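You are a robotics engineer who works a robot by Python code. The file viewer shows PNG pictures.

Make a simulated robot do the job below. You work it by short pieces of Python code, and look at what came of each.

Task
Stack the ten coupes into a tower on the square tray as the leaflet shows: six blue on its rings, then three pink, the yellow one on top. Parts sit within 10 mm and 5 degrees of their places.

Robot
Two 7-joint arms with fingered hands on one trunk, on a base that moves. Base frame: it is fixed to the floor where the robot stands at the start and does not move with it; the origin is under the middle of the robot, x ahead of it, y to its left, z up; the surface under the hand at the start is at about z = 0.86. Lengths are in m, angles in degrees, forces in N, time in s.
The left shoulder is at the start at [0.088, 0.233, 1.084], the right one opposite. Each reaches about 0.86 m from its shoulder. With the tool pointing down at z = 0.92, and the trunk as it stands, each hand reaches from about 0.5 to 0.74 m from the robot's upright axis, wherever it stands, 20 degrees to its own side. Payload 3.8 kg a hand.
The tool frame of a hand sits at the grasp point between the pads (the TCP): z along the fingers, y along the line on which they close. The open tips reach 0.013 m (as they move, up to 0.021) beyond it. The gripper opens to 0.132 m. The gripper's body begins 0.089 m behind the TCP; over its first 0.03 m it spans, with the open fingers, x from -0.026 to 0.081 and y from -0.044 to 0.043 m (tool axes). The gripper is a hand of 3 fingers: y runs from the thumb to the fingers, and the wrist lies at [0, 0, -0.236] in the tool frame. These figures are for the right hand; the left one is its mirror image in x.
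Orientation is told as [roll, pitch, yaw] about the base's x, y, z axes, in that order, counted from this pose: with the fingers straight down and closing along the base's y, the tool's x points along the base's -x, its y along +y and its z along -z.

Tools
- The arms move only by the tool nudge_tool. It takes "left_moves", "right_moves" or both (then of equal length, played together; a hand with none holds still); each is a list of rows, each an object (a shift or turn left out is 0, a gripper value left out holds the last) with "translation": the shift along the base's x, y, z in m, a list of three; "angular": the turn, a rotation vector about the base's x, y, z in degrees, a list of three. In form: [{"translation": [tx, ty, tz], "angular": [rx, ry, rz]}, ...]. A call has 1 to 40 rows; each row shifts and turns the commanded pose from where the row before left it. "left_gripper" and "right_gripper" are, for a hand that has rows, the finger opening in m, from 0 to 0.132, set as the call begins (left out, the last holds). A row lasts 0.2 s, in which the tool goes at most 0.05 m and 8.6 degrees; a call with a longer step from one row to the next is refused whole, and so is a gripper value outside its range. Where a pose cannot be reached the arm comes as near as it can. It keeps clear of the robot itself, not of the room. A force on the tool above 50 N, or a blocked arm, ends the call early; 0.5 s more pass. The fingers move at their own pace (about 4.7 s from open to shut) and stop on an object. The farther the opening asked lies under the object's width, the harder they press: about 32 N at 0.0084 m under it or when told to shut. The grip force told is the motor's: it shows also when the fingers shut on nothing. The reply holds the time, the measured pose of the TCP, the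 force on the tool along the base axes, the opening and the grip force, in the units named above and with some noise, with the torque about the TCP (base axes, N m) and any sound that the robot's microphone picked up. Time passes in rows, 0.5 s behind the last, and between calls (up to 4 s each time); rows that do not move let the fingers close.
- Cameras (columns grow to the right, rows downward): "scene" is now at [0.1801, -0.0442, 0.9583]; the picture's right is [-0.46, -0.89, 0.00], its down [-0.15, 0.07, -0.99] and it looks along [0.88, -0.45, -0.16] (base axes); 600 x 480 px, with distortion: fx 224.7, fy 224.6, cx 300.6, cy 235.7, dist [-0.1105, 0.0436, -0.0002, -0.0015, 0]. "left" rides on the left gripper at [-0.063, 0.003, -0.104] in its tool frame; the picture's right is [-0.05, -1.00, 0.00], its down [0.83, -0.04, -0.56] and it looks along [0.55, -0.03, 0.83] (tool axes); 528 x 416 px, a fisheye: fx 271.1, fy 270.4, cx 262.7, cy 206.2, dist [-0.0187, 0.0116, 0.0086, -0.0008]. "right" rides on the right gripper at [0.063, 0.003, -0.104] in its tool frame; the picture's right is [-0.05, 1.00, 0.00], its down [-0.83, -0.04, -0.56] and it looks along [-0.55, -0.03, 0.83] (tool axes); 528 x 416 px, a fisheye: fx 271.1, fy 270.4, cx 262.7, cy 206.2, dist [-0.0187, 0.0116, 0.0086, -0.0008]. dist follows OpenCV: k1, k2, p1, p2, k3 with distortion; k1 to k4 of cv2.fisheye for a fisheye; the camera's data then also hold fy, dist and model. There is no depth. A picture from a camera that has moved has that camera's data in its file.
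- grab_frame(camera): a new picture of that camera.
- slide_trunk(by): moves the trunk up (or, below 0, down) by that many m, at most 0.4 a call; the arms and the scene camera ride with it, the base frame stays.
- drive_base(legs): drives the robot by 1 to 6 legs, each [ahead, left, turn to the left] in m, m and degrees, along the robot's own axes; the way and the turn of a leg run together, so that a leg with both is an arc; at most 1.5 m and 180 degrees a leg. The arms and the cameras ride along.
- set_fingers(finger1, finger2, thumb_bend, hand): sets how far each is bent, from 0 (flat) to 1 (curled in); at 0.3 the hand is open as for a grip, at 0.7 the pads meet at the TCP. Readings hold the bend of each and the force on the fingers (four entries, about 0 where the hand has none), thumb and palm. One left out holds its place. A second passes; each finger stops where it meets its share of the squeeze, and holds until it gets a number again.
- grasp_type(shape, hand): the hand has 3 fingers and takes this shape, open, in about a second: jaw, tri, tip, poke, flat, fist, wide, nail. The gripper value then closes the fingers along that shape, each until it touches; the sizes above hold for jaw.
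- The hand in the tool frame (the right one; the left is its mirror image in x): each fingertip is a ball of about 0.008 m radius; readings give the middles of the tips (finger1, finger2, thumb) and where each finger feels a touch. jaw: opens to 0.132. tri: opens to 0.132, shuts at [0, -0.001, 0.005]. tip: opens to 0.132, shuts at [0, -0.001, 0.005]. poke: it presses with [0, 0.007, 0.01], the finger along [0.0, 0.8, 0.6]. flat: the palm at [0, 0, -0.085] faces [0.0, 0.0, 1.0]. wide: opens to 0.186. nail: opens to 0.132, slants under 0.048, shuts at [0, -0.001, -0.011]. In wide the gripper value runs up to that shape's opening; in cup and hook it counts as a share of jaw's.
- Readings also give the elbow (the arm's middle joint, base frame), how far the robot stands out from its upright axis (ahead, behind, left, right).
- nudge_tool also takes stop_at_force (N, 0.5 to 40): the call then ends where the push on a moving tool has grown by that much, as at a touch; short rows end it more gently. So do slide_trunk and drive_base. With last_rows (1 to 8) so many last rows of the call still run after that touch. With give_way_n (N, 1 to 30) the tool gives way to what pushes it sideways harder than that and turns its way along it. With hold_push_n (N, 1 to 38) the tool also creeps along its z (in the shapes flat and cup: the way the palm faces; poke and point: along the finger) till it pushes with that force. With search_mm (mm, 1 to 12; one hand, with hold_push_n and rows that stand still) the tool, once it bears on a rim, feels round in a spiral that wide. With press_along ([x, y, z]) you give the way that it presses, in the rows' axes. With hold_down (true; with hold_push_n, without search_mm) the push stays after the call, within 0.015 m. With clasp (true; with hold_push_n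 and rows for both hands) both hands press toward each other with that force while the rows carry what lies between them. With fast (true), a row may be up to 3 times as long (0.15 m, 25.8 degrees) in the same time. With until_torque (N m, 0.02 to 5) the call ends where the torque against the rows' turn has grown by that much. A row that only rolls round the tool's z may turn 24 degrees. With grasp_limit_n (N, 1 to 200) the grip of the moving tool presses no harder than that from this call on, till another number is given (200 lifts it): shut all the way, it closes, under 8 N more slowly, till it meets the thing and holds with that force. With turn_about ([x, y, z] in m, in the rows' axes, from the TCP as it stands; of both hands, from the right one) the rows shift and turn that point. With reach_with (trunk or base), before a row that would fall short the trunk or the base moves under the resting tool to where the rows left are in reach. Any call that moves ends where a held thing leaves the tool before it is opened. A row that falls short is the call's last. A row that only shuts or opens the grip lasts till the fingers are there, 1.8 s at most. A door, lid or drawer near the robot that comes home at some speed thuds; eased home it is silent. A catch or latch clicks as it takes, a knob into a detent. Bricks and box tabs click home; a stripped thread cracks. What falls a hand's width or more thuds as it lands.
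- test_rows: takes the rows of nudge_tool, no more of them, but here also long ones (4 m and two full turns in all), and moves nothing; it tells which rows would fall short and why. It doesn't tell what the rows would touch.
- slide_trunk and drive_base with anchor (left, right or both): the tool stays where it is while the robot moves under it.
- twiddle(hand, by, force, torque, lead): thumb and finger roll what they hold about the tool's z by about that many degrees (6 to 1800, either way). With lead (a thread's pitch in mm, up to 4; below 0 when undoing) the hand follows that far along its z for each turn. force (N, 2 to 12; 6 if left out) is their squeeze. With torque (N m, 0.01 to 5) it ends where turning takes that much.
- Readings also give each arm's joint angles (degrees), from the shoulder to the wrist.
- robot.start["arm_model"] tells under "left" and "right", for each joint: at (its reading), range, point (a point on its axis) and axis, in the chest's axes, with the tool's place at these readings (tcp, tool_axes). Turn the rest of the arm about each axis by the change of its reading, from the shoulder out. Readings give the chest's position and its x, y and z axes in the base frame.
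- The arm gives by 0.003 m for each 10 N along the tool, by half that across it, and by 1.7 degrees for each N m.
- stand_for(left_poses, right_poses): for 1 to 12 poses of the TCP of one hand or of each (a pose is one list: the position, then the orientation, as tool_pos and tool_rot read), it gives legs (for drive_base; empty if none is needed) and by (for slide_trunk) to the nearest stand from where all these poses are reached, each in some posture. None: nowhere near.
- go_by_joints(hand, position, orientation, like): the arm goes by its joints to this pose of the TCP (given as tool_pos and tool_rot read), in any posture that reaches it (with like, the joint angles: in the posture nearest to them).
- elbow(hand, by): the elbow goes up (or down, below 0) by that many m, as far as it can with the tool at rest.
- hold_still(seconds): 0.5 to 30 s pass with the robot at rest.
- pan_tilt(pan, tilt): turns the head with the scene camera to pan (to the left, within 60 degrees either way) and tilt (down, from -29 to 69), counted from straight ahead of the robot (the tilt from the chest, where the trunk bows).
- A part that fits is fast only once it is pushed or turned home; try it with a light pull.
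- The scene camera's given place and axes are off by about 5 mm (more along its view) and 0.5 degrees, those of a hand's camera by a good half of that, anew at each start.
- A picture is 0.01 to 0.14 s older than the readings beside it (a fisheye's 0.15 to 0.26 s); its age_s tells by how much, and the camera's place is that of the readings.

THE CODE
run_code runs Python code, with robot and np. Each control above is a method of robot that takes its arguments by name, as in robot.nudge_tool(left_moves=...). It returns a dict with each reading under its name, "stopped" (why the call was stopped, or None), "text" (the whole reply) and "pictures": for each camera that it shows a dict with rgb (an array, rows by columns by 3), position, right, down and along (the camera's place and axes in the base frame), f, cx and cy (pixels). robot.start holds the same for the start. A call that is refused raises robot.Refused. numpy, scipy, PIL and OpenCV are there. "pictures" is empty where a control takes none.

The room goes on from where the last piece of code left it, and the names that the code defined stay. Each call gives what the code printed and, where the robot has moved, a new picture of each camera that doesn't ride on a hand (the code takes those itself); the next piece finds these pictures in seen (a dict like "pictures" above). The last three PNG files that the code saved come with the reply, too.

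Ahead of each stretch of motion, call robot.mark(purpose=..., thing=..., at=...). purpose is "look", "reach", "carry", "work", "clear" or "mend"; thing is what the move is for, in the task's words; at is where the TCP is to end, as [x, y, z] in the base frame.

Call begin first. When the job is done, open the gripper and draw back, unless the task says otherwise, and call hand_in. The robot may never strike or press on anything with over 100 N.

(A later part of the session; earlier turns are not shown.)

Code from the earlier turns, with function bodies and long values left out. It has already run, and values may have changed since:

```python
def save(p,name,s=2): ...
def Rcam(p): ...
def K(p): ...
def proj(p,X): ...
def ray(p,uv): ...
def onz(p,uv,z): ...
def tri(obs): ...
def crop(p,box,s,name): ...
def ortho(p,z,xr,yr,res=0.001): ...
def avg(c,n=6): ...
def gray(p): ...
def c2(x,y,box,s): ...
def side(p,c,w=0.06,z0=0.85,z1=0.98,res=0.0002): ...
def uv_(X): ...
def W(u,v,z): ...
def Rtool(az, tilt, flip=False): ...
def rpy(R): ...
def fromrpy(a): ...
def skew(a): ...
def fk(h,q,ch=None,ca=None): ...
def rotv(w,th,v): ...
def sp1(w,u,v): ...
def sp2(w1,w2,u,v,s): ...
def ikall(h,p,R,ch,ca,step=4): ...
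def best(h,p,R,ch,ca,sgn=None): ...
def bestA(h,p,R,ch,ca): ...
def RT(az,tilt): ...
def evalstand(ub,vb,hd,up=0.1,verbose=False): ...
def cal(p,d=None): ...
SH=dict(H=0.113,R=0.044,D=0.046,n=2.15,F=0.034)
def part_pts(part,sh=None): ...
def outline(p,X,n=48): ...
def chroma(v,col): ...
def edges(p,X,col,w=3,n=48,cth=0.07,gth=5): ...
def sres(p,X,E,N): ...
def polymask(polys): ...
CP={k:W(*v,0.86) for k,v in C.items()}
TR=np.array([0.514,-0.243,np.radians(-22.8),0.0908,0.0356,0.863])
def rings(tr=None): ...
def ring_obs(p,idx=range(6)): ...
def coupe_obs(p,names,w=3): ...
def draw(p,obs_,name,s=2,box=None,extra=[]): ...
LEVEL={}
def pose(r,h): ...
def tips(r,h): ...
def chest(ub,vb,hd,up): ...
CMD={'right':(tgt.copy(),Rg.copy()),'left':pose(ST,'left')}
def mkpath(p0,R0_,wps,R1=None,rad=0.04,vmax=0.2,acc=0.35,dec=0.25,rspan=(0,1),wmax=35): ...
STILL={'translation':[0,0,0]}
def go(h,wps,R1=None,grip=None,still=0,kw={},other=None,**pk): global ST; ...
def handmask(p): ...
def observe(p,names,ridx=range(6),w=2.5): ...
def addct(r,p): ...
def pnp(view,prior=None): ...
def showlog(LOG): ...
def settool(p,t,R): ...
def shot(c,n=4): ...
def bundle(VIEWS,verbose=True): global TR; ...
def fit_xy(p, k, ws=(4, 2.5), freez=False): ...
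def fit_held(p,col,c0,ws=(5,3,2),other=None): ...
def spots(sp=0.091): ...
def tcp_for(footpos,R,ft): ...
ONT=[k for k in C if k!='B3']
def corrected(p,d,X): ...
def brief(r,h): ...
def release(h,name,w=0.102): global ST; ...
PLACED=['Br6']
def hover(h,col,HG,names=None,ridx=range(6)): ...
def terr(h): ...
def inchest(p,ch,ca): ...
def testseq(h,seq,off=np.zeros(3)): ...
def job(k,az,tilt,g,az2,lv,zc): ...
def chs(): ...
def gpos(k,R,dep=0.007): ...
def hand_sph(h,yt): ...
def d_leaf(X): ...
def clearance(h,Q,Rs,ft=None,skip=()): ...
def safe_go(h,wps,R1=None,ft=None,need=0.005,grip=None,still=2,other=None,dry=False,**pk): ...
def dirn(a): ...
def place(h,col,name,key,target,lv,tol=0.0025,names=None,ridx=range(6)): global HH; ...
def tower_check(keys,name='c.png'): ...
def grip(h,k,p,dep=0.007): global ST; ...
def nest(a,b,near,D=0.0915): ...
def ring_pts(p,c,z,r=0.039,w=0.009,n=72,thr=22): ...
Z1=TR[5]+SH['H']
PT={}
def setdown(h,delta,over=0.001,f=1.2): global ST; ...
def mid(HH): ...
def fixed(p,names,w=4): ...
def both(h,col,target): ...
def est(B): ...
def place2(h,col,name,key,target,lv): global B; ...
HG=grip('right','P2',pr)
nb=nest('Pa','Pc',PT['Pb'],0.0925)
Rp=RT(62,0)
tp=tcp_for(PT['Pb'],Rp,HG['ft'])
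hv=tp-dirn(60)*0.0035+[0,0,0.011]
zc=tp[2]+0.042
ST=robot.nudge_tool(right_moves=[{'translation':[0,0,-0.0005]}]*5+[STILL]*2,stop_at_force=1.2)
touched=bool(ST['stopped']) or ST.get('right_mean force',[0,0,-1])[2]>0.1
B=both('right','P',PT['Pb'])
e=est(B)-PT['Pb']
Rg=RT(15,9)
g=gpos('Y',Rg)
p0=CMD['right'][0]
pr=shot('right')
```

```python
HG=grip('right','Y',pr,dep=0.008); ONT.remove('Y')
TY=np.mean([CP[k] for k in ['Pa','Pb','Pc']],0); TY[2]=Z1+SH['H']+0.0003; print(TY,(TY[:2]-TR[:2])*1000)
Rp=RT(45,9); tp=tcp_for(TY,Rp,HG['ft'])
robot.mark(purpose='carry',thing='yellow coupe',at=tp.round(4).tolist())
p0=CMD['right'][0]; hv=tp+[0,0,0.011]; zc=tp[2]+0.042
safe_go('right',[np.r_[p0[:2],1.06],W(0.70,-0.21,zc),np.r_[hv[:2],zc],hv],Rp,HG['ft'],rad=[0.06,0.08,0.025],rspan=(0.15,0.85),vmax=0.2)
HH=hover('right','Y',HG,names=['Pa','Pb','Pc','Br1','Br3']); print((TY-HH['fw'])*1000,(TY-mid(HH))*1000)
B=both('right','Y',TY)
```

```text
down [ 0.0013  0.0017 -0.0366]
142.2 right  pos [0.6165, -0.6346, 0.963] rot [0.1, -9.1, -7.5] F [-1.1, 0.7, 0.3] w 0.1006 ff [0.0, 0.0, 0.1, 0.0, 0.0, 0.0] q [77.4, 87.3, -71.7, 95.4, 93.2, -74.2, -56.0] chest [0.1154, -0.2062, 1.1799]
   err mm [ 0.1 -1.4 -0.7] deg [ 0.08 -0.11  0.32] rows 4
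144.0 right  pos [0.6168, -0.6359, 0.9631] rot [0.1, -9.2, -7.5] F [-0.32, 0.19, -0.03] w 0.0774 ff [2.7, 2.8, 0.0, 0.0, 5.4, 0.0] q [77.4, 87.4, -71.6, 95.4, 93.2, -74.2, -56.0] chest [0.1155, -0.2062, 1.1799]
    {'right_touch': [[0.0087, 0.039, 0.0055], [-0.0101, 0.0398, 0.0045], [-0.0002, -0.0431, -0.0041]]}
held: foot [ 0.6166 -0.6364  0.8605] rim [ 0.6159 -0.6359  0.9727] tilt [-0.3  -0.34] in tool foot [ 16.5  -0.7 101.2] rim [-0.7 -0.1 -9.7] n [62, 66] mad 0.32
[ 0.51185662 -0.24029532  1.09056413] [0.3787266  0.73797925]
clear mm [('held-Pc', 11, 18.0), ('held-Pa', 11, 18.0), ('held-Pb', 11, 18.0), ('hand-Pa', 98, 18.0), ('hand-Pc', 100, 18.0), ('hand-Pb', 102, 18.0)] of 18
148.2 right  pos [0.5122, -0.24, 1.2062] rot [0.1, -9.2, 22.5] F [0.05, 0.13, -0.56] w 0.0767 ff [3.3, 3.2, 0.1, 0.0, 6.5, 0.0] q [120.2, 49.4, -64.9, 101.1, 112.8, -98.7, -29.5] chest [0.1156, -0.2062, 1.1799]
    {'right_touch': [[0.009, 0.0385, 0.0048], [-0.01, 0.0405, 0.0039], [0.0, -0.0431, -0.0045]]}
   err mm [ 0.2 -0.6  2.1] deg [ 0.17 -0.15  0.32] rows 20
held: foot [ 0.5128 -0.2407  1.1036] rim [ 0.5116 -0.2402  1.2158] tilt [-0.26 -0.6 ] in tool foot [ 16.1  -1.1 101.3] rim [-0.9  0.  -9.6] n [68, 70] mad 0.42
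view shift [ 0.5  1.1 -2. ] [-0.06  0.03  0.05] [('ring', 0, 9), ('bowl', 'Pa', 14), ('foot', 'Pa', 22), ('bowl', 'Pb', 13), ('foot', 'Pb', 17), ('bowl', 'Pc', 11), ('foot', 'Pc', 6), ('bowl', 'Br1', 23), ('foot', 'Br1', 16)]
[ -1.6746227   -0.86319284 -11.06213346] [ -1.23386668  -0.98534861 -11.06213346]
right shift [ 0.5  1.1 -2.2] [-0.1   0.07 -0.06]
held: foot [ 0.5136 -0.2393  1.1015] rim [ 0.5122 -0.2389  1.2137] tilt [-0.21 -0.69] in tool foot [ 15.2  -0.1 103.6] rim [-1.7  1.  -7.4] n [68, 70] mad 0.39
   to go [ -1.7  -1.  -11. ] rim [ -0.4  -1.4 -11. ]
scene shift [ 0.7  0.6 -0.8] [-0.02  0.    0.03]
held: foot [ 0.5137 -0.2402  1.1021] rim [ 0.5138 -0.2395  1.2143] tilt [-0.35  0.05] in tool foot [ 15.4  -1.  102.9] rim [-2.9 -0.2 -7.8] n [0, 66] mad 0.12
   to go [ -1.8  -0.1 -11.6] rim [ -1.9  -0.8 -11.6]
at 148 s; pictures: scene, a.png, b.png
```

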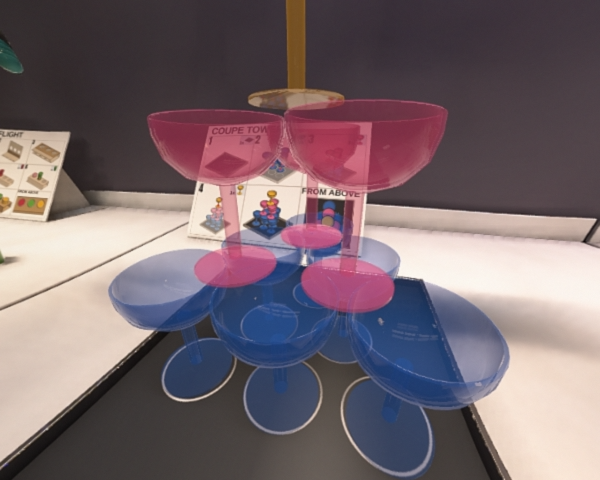

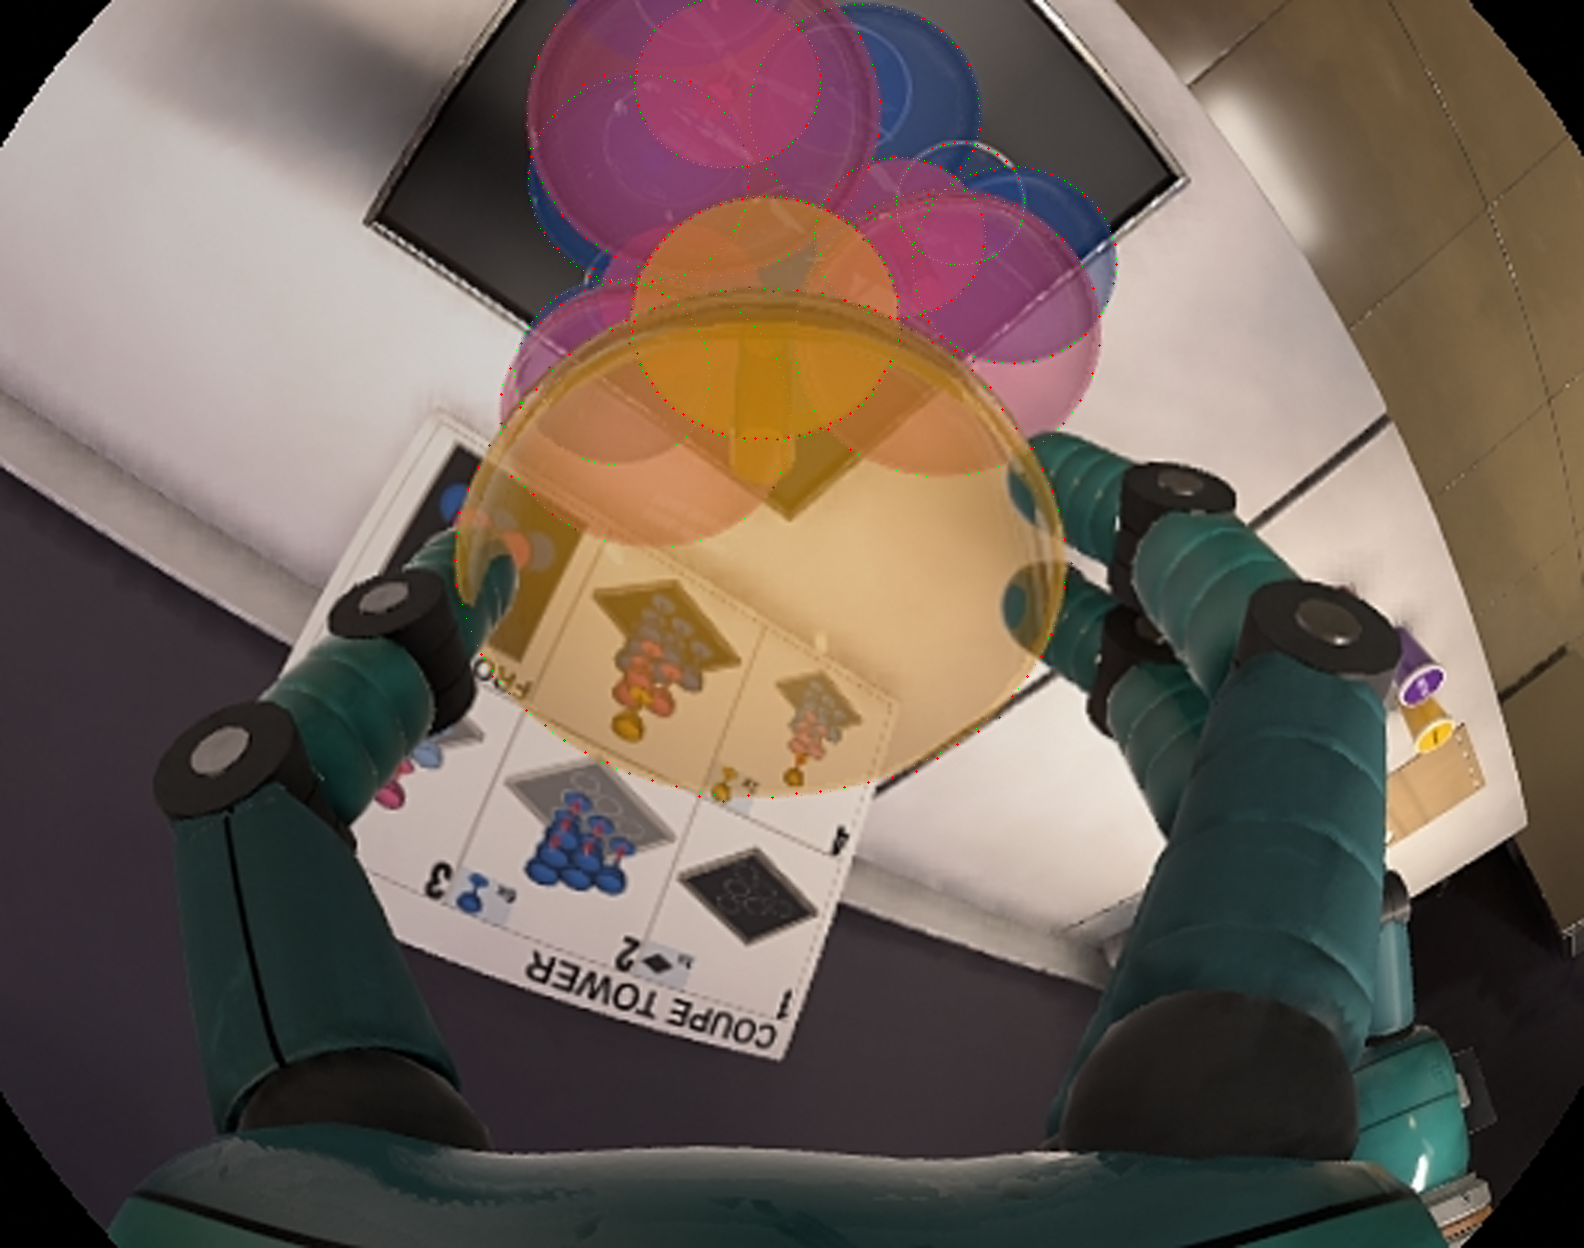

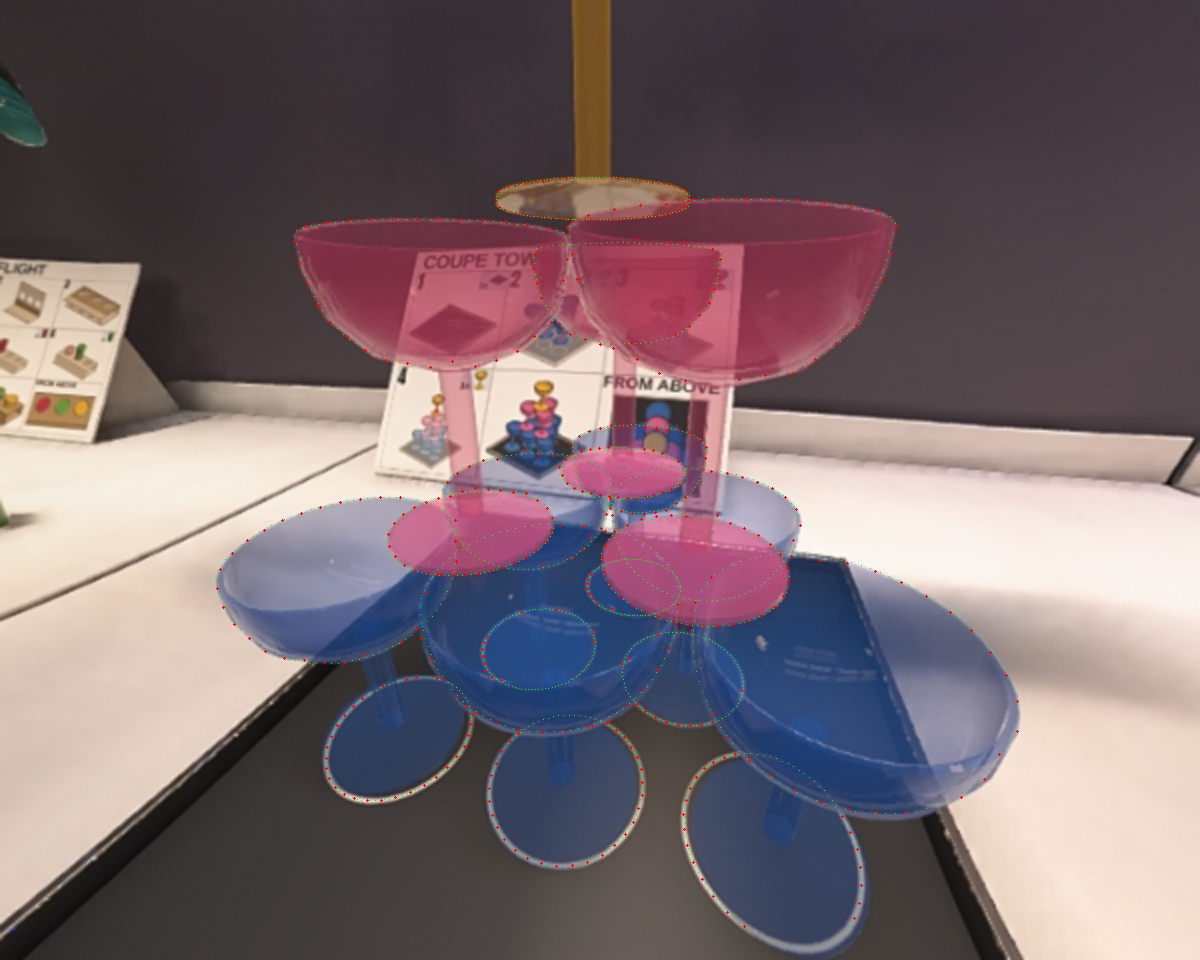

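```python
setdown('right',TY-est(B),over=0.003)
B=both('right','Y',TY); print((est(B)-TY)*1000)
```

```text
150.2 right STOP stopped in row 8 (right hand): the force on the tool changed by as muc pos [0.5106, -0.2403, 1.1944] rot [0.1, -9.1, 22.3] F [0.2, -0.8, -0.2] w 0.0767 ff [3.3, 3.3, 0.0, 0.1, 6.5, 0.0] q [118.9, 49.8, -65.0, 103.1, 112.1, -97.6, -28.6] chest [0.1155, -0.2062, 1.1799]
    {'right_touch': [[0.0092, 0.0392, 0.005], [-0.0097, 0.0396, 0.0039], [-0.0002, -0.0428, -0.004]]}
   moved [ -1.6  -0.3 -11.8] asked [ -1.6  -0.7 -11.3]
right shift [ 1.1 -0.5 -2. ] [-0.09  0.16 -0.06]
held: foot [ 0.5118 -0.2412  1.0901] rim [ 0.5112 -0.2407  1.2023] tilt [-0.26 -0.34] in tool foot [ 15.7  -1.5 103.1] rim [-1.6 -0.6 -7.8] n [69, 71] mad 0.41
   to go [0.  0.9 0.5] rim [0.7 0.4 0.5]
scene shift [ 0.8  0.3 -0.9] [-0.03 -0.02  0.04]
held: foot [ 0.513  -0.2416  1.0908] rim [ 0.515  -0.2412  1.203 ] tilt [-0.2   1.03] in tool foot [ 14.7  -2.3 102.6] rim [-5.  -2.5 -7.9] n [4, 47] mad 0.34
   to go [-1.1  1.3 -0.2] rim [-3.1  0.9 -0.2]
[ 0.74544181 -0.98367475 -0.12767755]
at 150 s; pictures: scene, a.png, b.png
```

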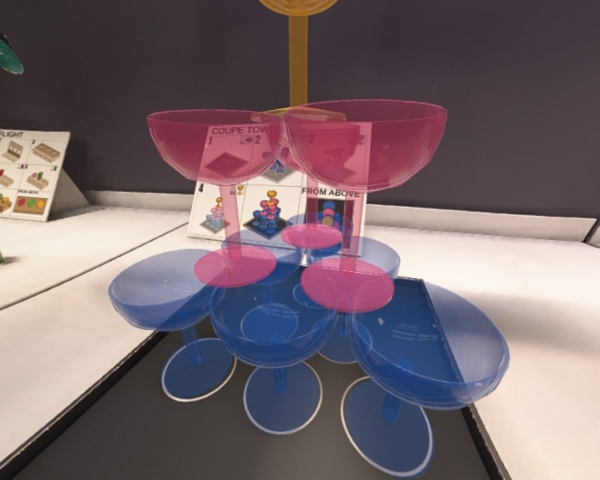

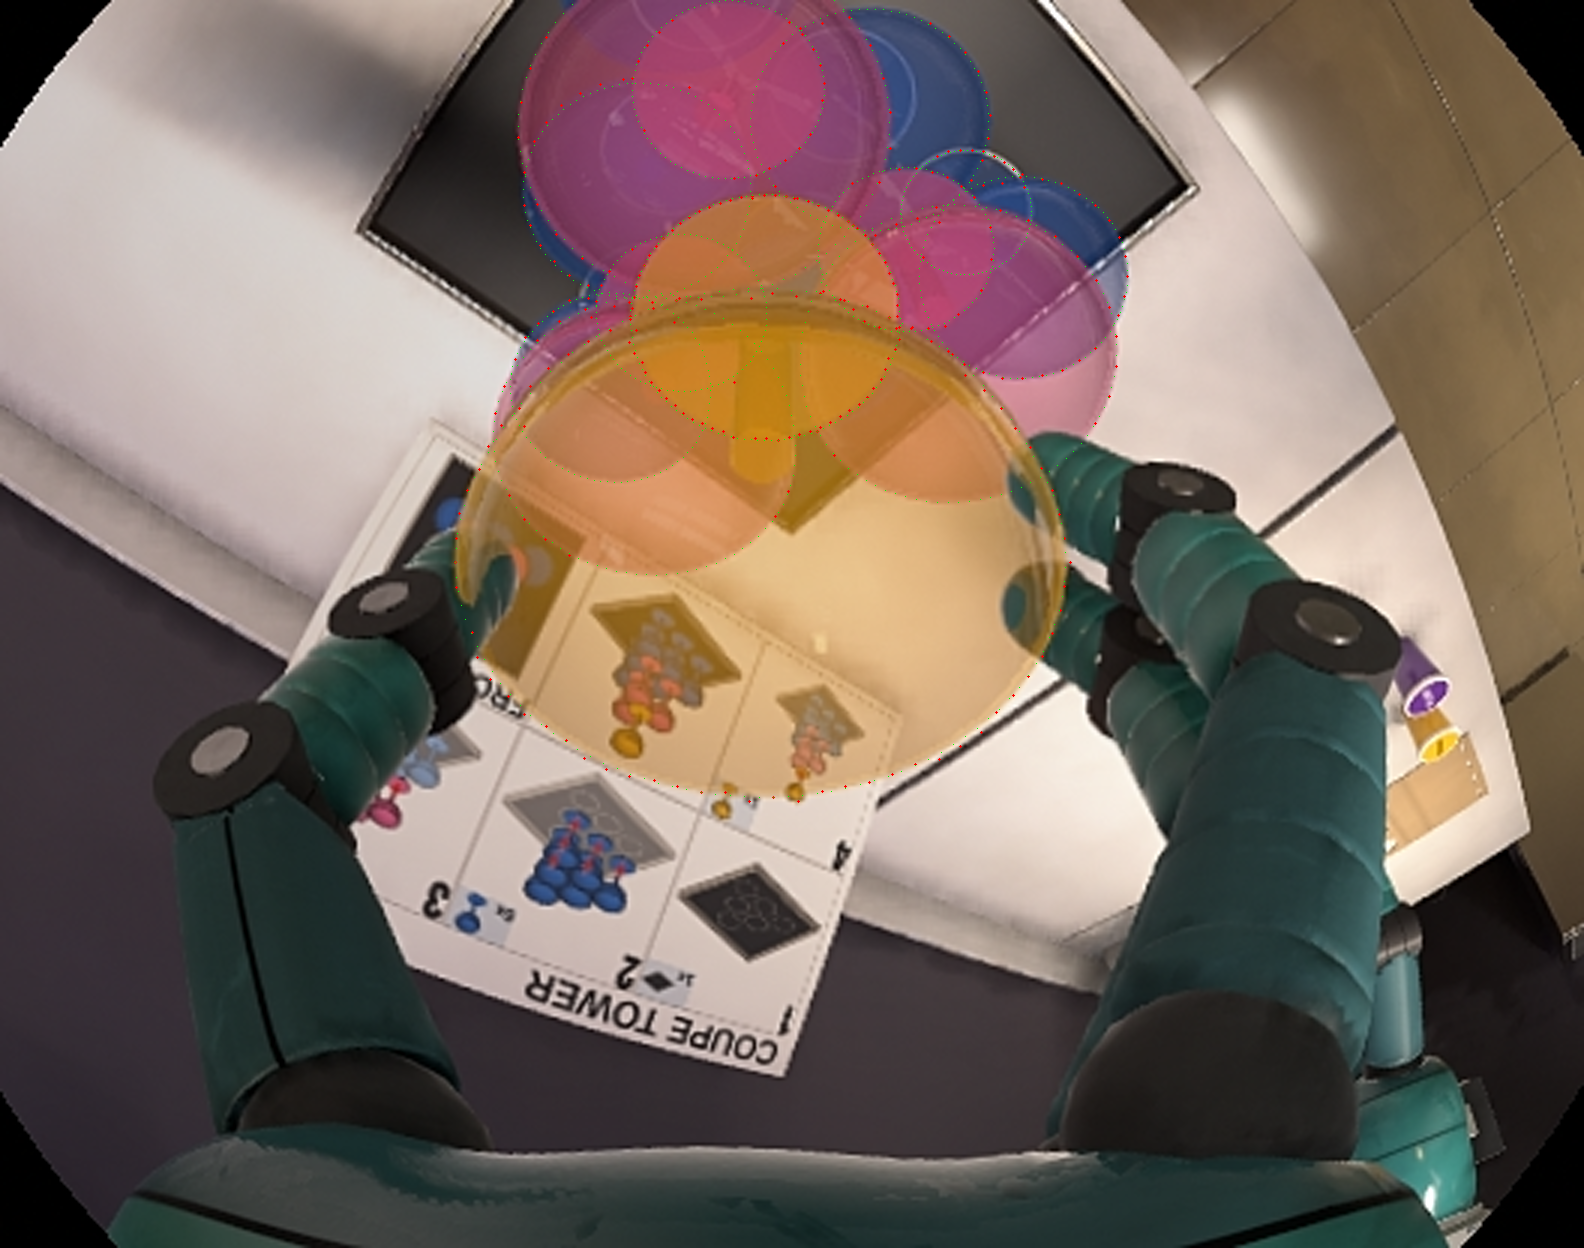

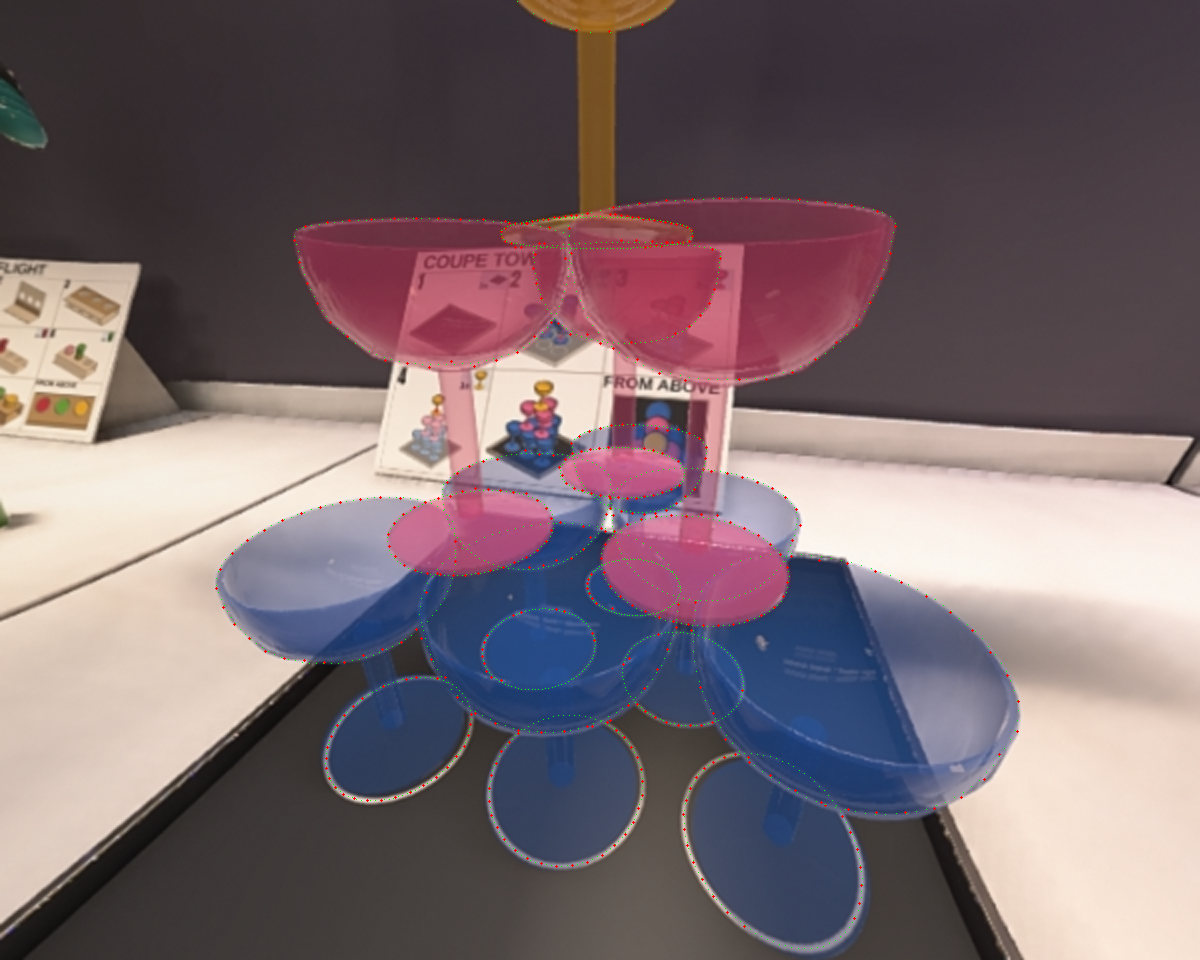

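```python
CP['Yt']=np.r_[B[0]['foot'][:2],TY[2]]; LEVEL['Yt']=2; PLACED.append('Yt')
release('right','yellow coupe',w=0.108)
p0=CMD['right'][0]; rest=W(0.63,-0.29,1.25)
robot.mark(purpose='clear',thing='yellow coupe',at=rest.round(4).tolist())
safe_go('right',[np.r_[p0[:2],1.265],rest],RT(70,9),rad=0.035,rspan=(0.3,1.0),need=0.003,vmax=0.2,grip=0.132,still=3)
ideal={'Br%d'%(i+1):rings()[i] for i in range(6)}
for n,ks in {'Pa':(1,2,4),'Pb':(2,3,5),'Pc':(4,5,6)}.items(): ideal[n]=np.mean([rings()[i-1] for i in ks],0)+[0,0,SH['H']]
ideal['Yt']=rings().mean(0)+[0,0,2*SH['H']]
o=tower_check(PLACED)
print({k:round(float(np.linalg.norm((o[k]-ideal[k])[:2]))*1000,1) for k in PLACED})
for c,n in [('right','a.png'),('left','b.png')]:
    p=shot(c); draw(p,[],n,3,extra=[part_pts('bowl')+CP[k] for k in PLACED])
```

```text
151.8 right  pos [0.5104, -0.2401, 1.1943] rot [0.1, -9.1, 22.5] F [-0.11, -0.17, 0.12] w 0.1068 ff [0.0, 0.1, 0.0, 0.1, 0.0, 0.0] q [119.0, 49.7, -65.0, 103.2, 112.0, -97.6, -28.6] chest [0.1155, -0.2062, 1.1799]
clear mm [('hand-Yt', 6, 1.25), ('hand-Pa', 88, 0.0), ('hand-Pc', 90, 0.0), ('hand-Pb', 94, 0.0), ('hand-Br2', 201, 0.0), ('hand-Br1', 201, 0.0)] of 12
154.9 right  pos [0.4688, -0.5123, 1.251] rot [-0.1, -9.2, 47.2] F [0.02, -0.11, -0.09] w 0.1317 ff [0.1, 0.0, 0.1, 0.0, 0.0, 0.0] q [107.8, 92.9, -52.9, 107.5, 123.9, -110.8, -85.9] chest [0.115, -0.2062, 1.1803]
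   err mm [ 0.4 -0.8  1. ] deg [ 0.08 -0.21 -0.02] rows 15
Br6 vs map [ 0.  -0.4]
Br4 vs map [-0.2  0. ]
Br5 vs map [-1.3 -0.2]
Br2 vs map [ 1.4 -1.4]
Br3 vs map [-0.6  0.1]
Br1 vs map [-0.2 -0.1]
Pc vs map [ 1.3 -0. ]
Pa vs map [0.6 0.5]
Pb vs map [ 0.6 -0.2]
Yt vs map [-6.3  2.4]
{'Br6': 0.7, 'Br4': 0.7, 'Br5': 1.8, 'Br2': 0.3, 'Br3': 3.9, 'Br1': 2.2, 'Pc': 3.4, 'Pa': 3.3, 'Pb': 1.1, 'Yt': 6.4}
at 155 s; pictures: scene, c.png, a.png, b.png
```

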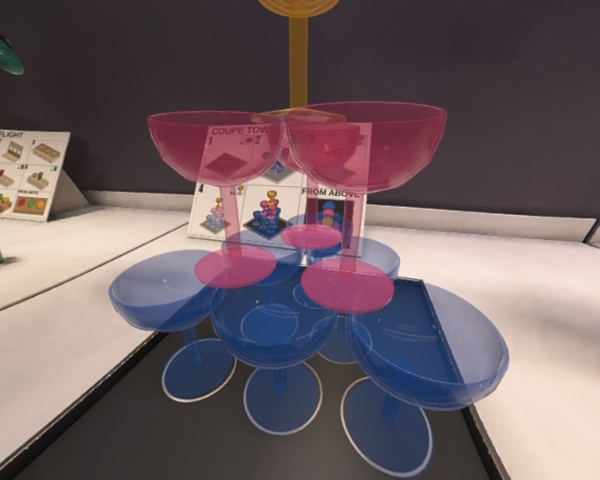

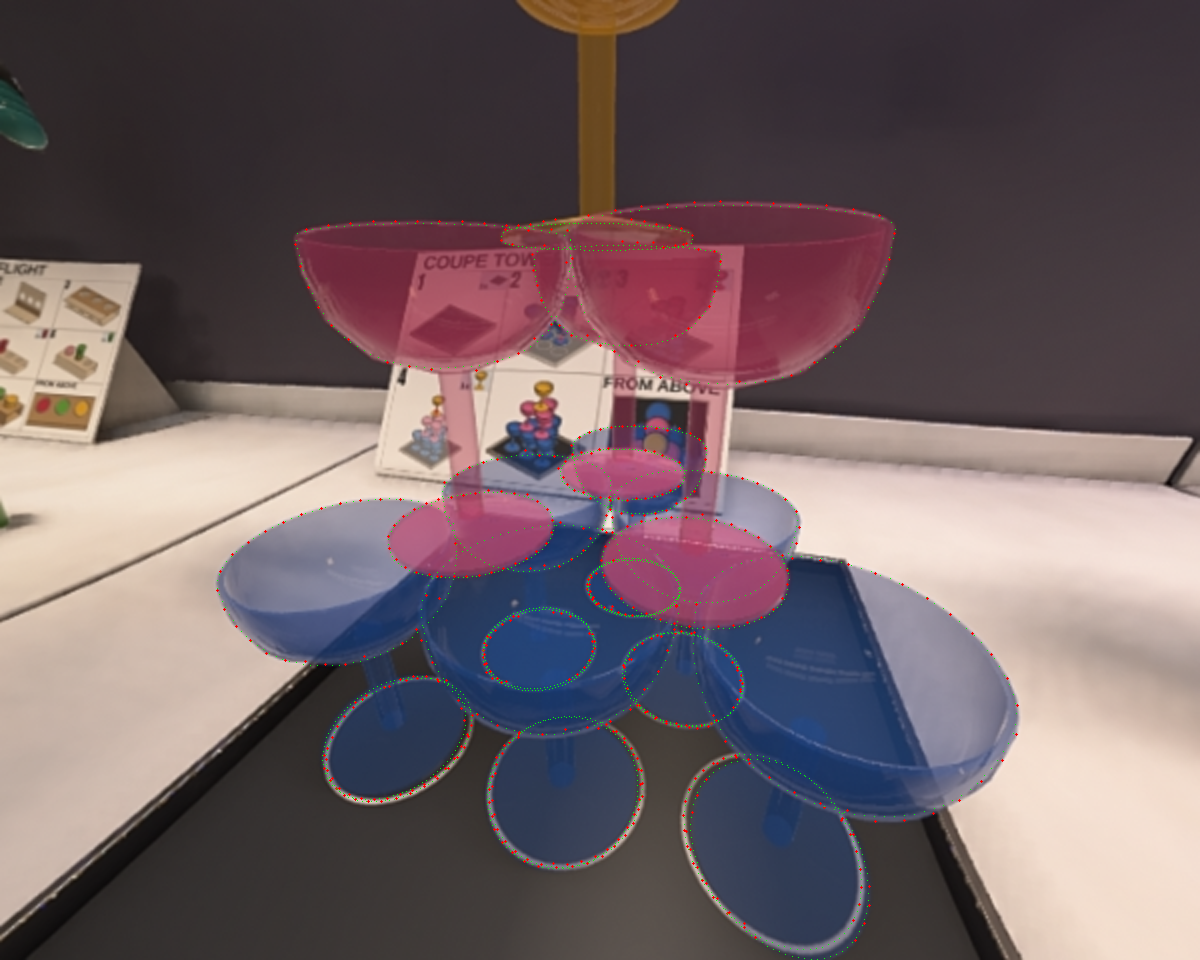

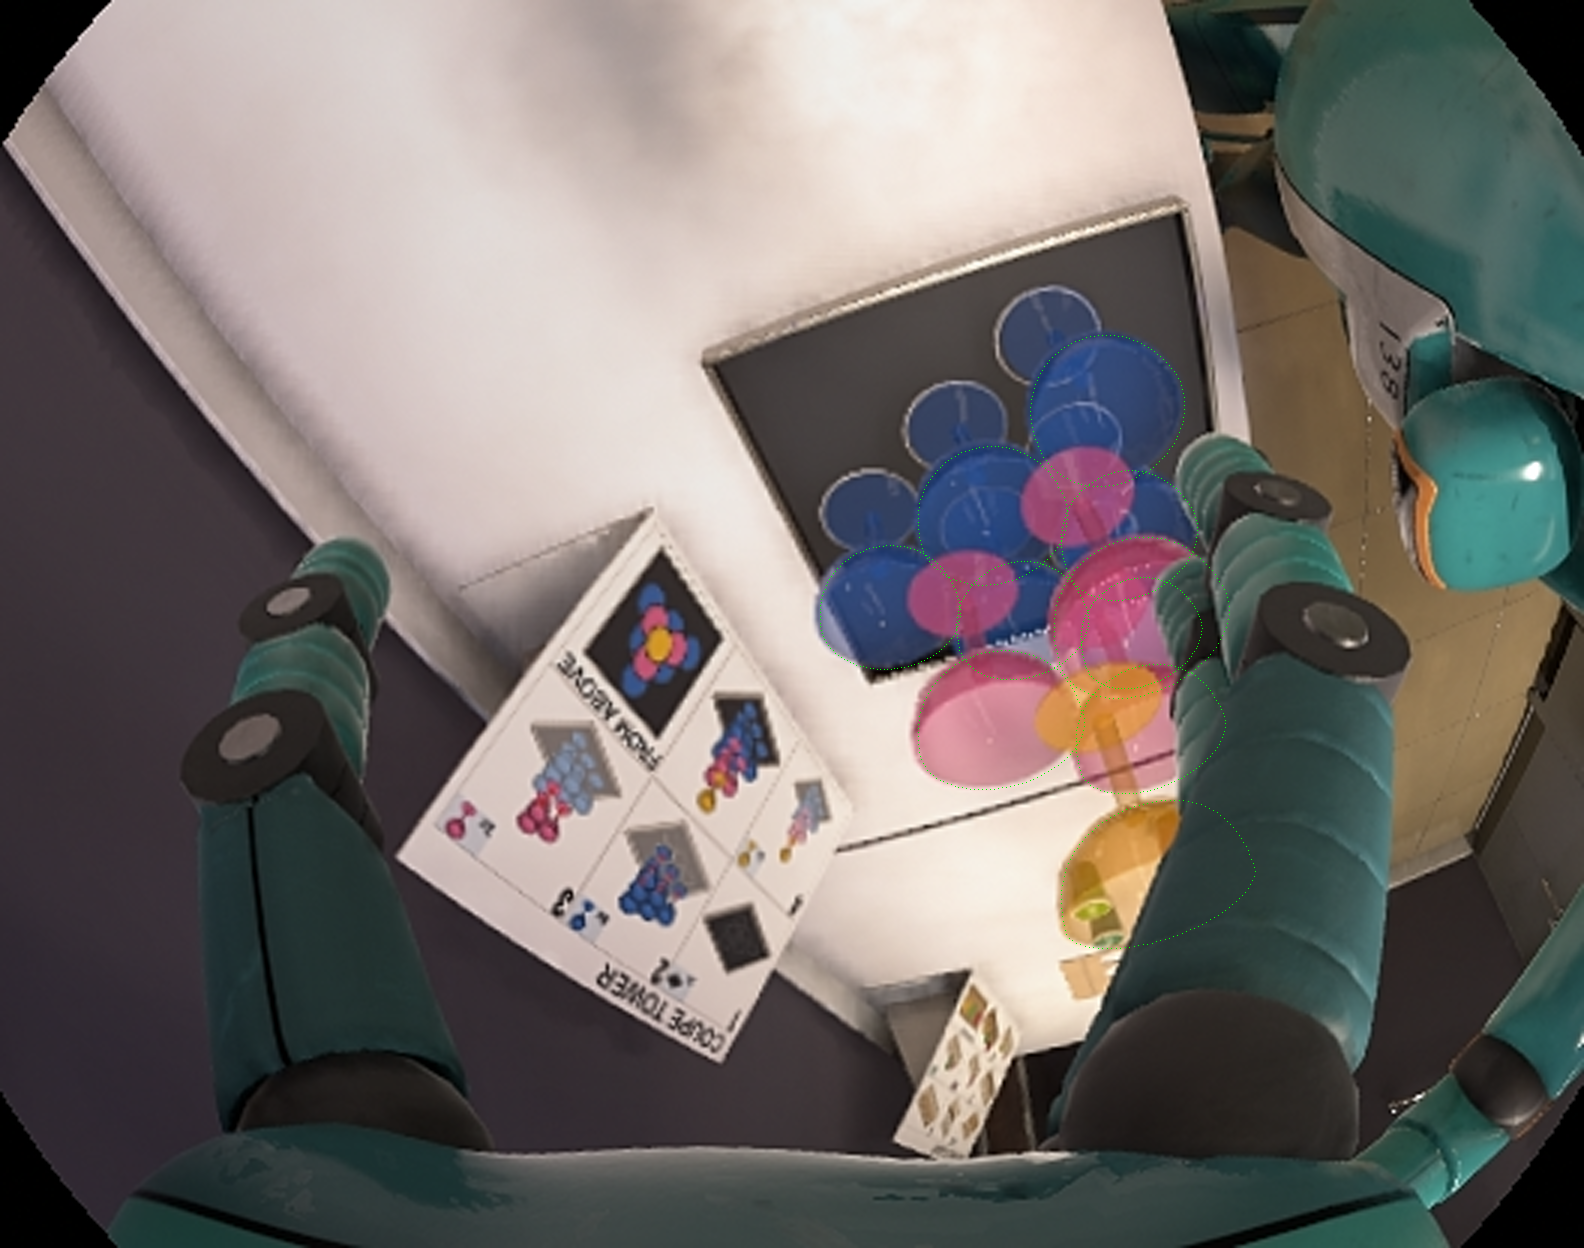

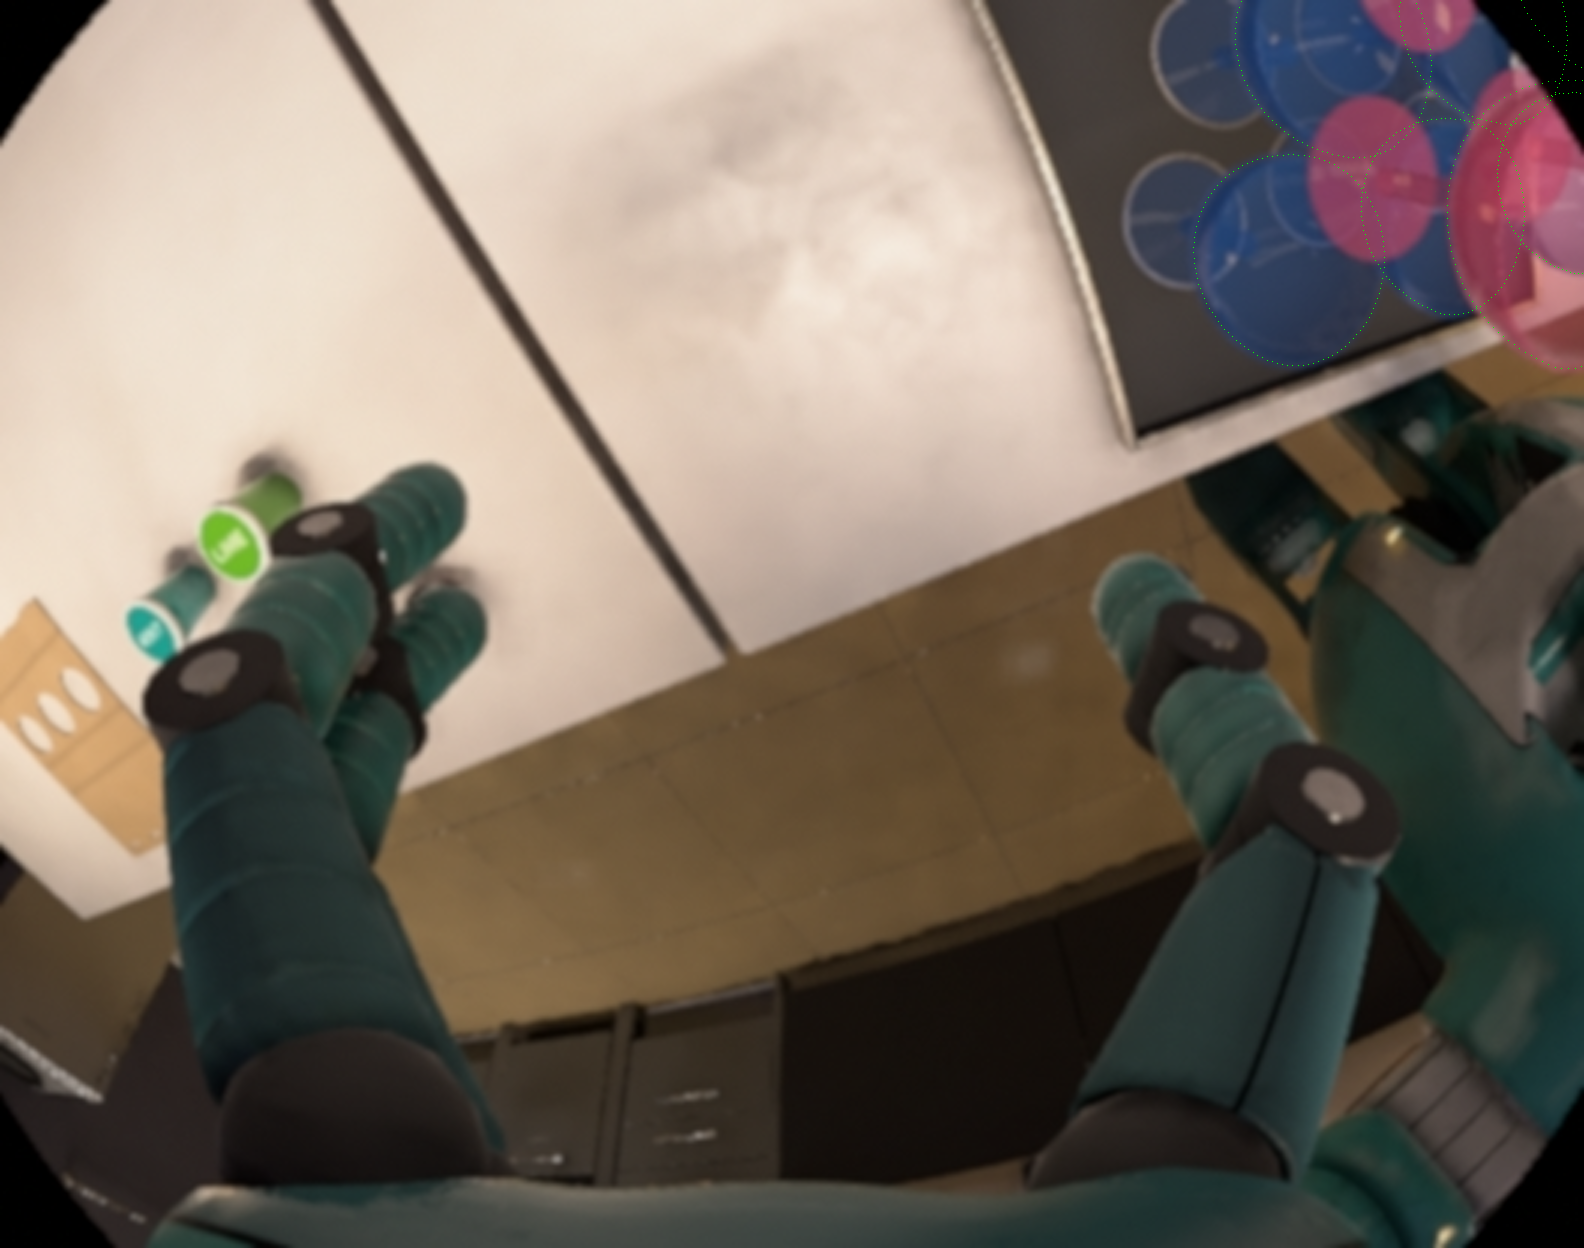

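```python
ST=robot.hold_still(seconds=2); brief(ST,'right')
p=shot('right',6); q,ob=fixed(p,[k for k in PLACED if k!='Yt'])
for k in ['Yt','Pc','Pb','Br3','Br5','Br6']: print(k,((fit_xy(q,k,ws=(3,2))-ideal[k])*1000).round(1))
H_=fit_held(q,'Y',CP['Yt'],ws=(3,2))
crop(p,(220,50,460,340),4,'a.png')
```

```text
156.9 right  pos [0.4688, -0.5121, 1.251] rot [-0.1, -9.2, 47.2] F [-0.12, -0.09, -0.11] w 0.1317 ff [0.1, 0.1, 0.0, 0.1, 0.0, 0.0] q [107.8, 92.9, -52.9, 107.5, 123.9, -110.8, -85.9] chest [0.115, -0.2062, 1.1803]
right shift [-0.5  1.8 -1.1] [-0.18  0.17 -0.07]
Yt [-0.5  0.4  0.3]
Pc [ 2.2 -0.4  0. ]
Pb [-1.8  0.5  0. ]
Br3 [-3.2 -0.5  0. ]
Br5 [-1.9  0.5  0. ]
Br6 [0.4 1.2 0. ]
held: foot [ 0.5118 -0.2381  1.0888] rim [ 0.5127 -0.2376  1.201 ] tilt [-0.25  0.46] in tool foot [-201.3  155.   196.6] rim [-220.2  154.5   86. ] n [39, 71] mad 0.24
at 157 s; pictures: scene, a.png
```

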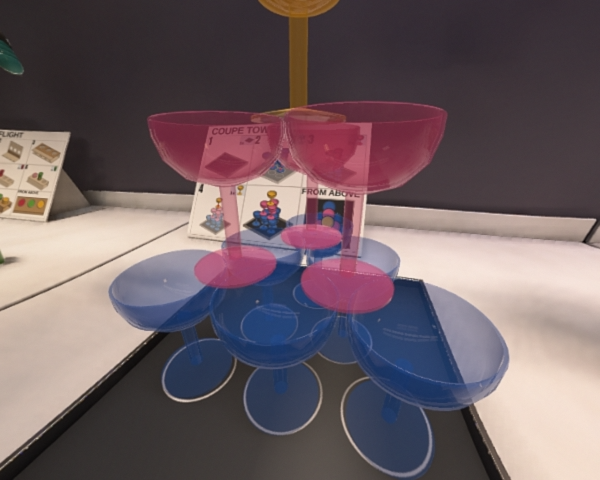

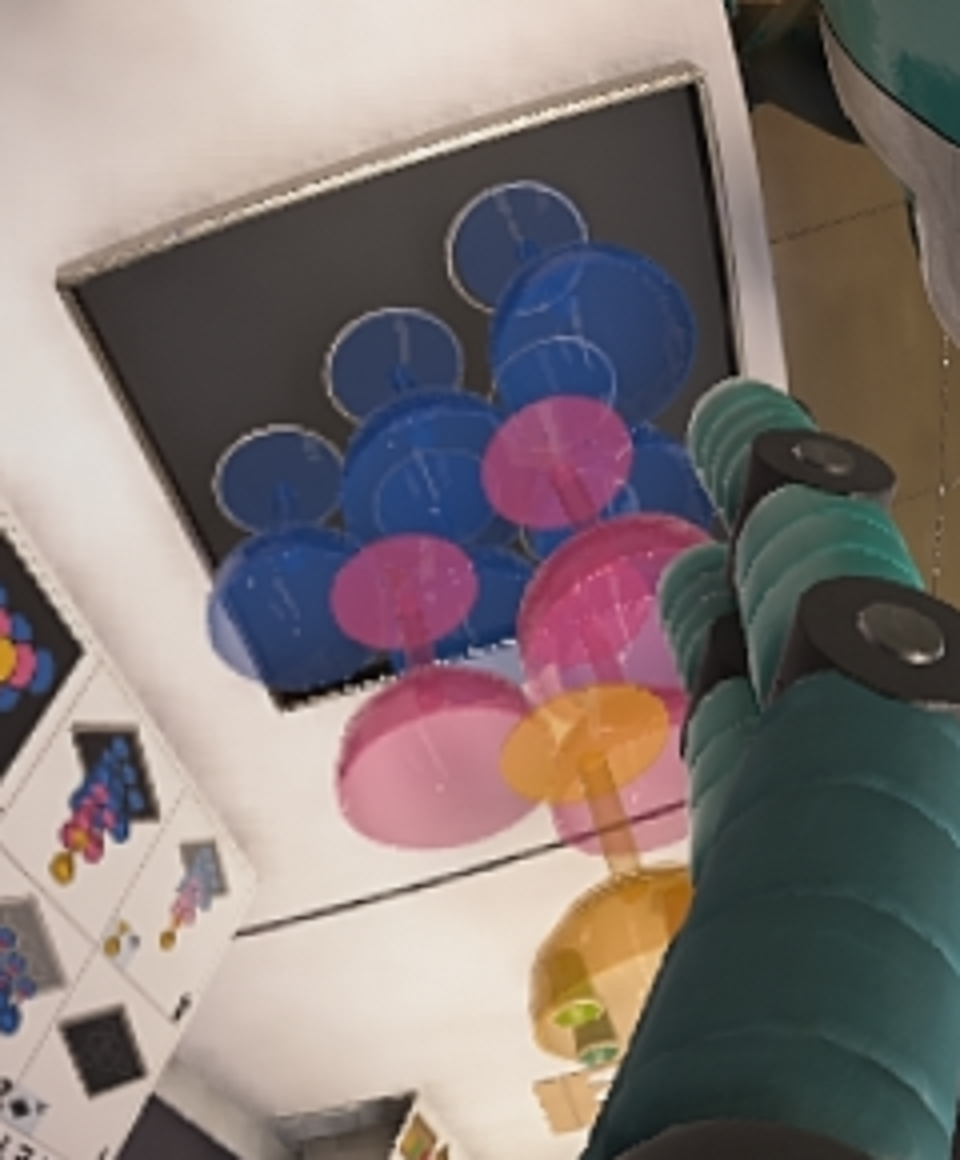

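Request:
hand_in()

```text
Handed in.
```

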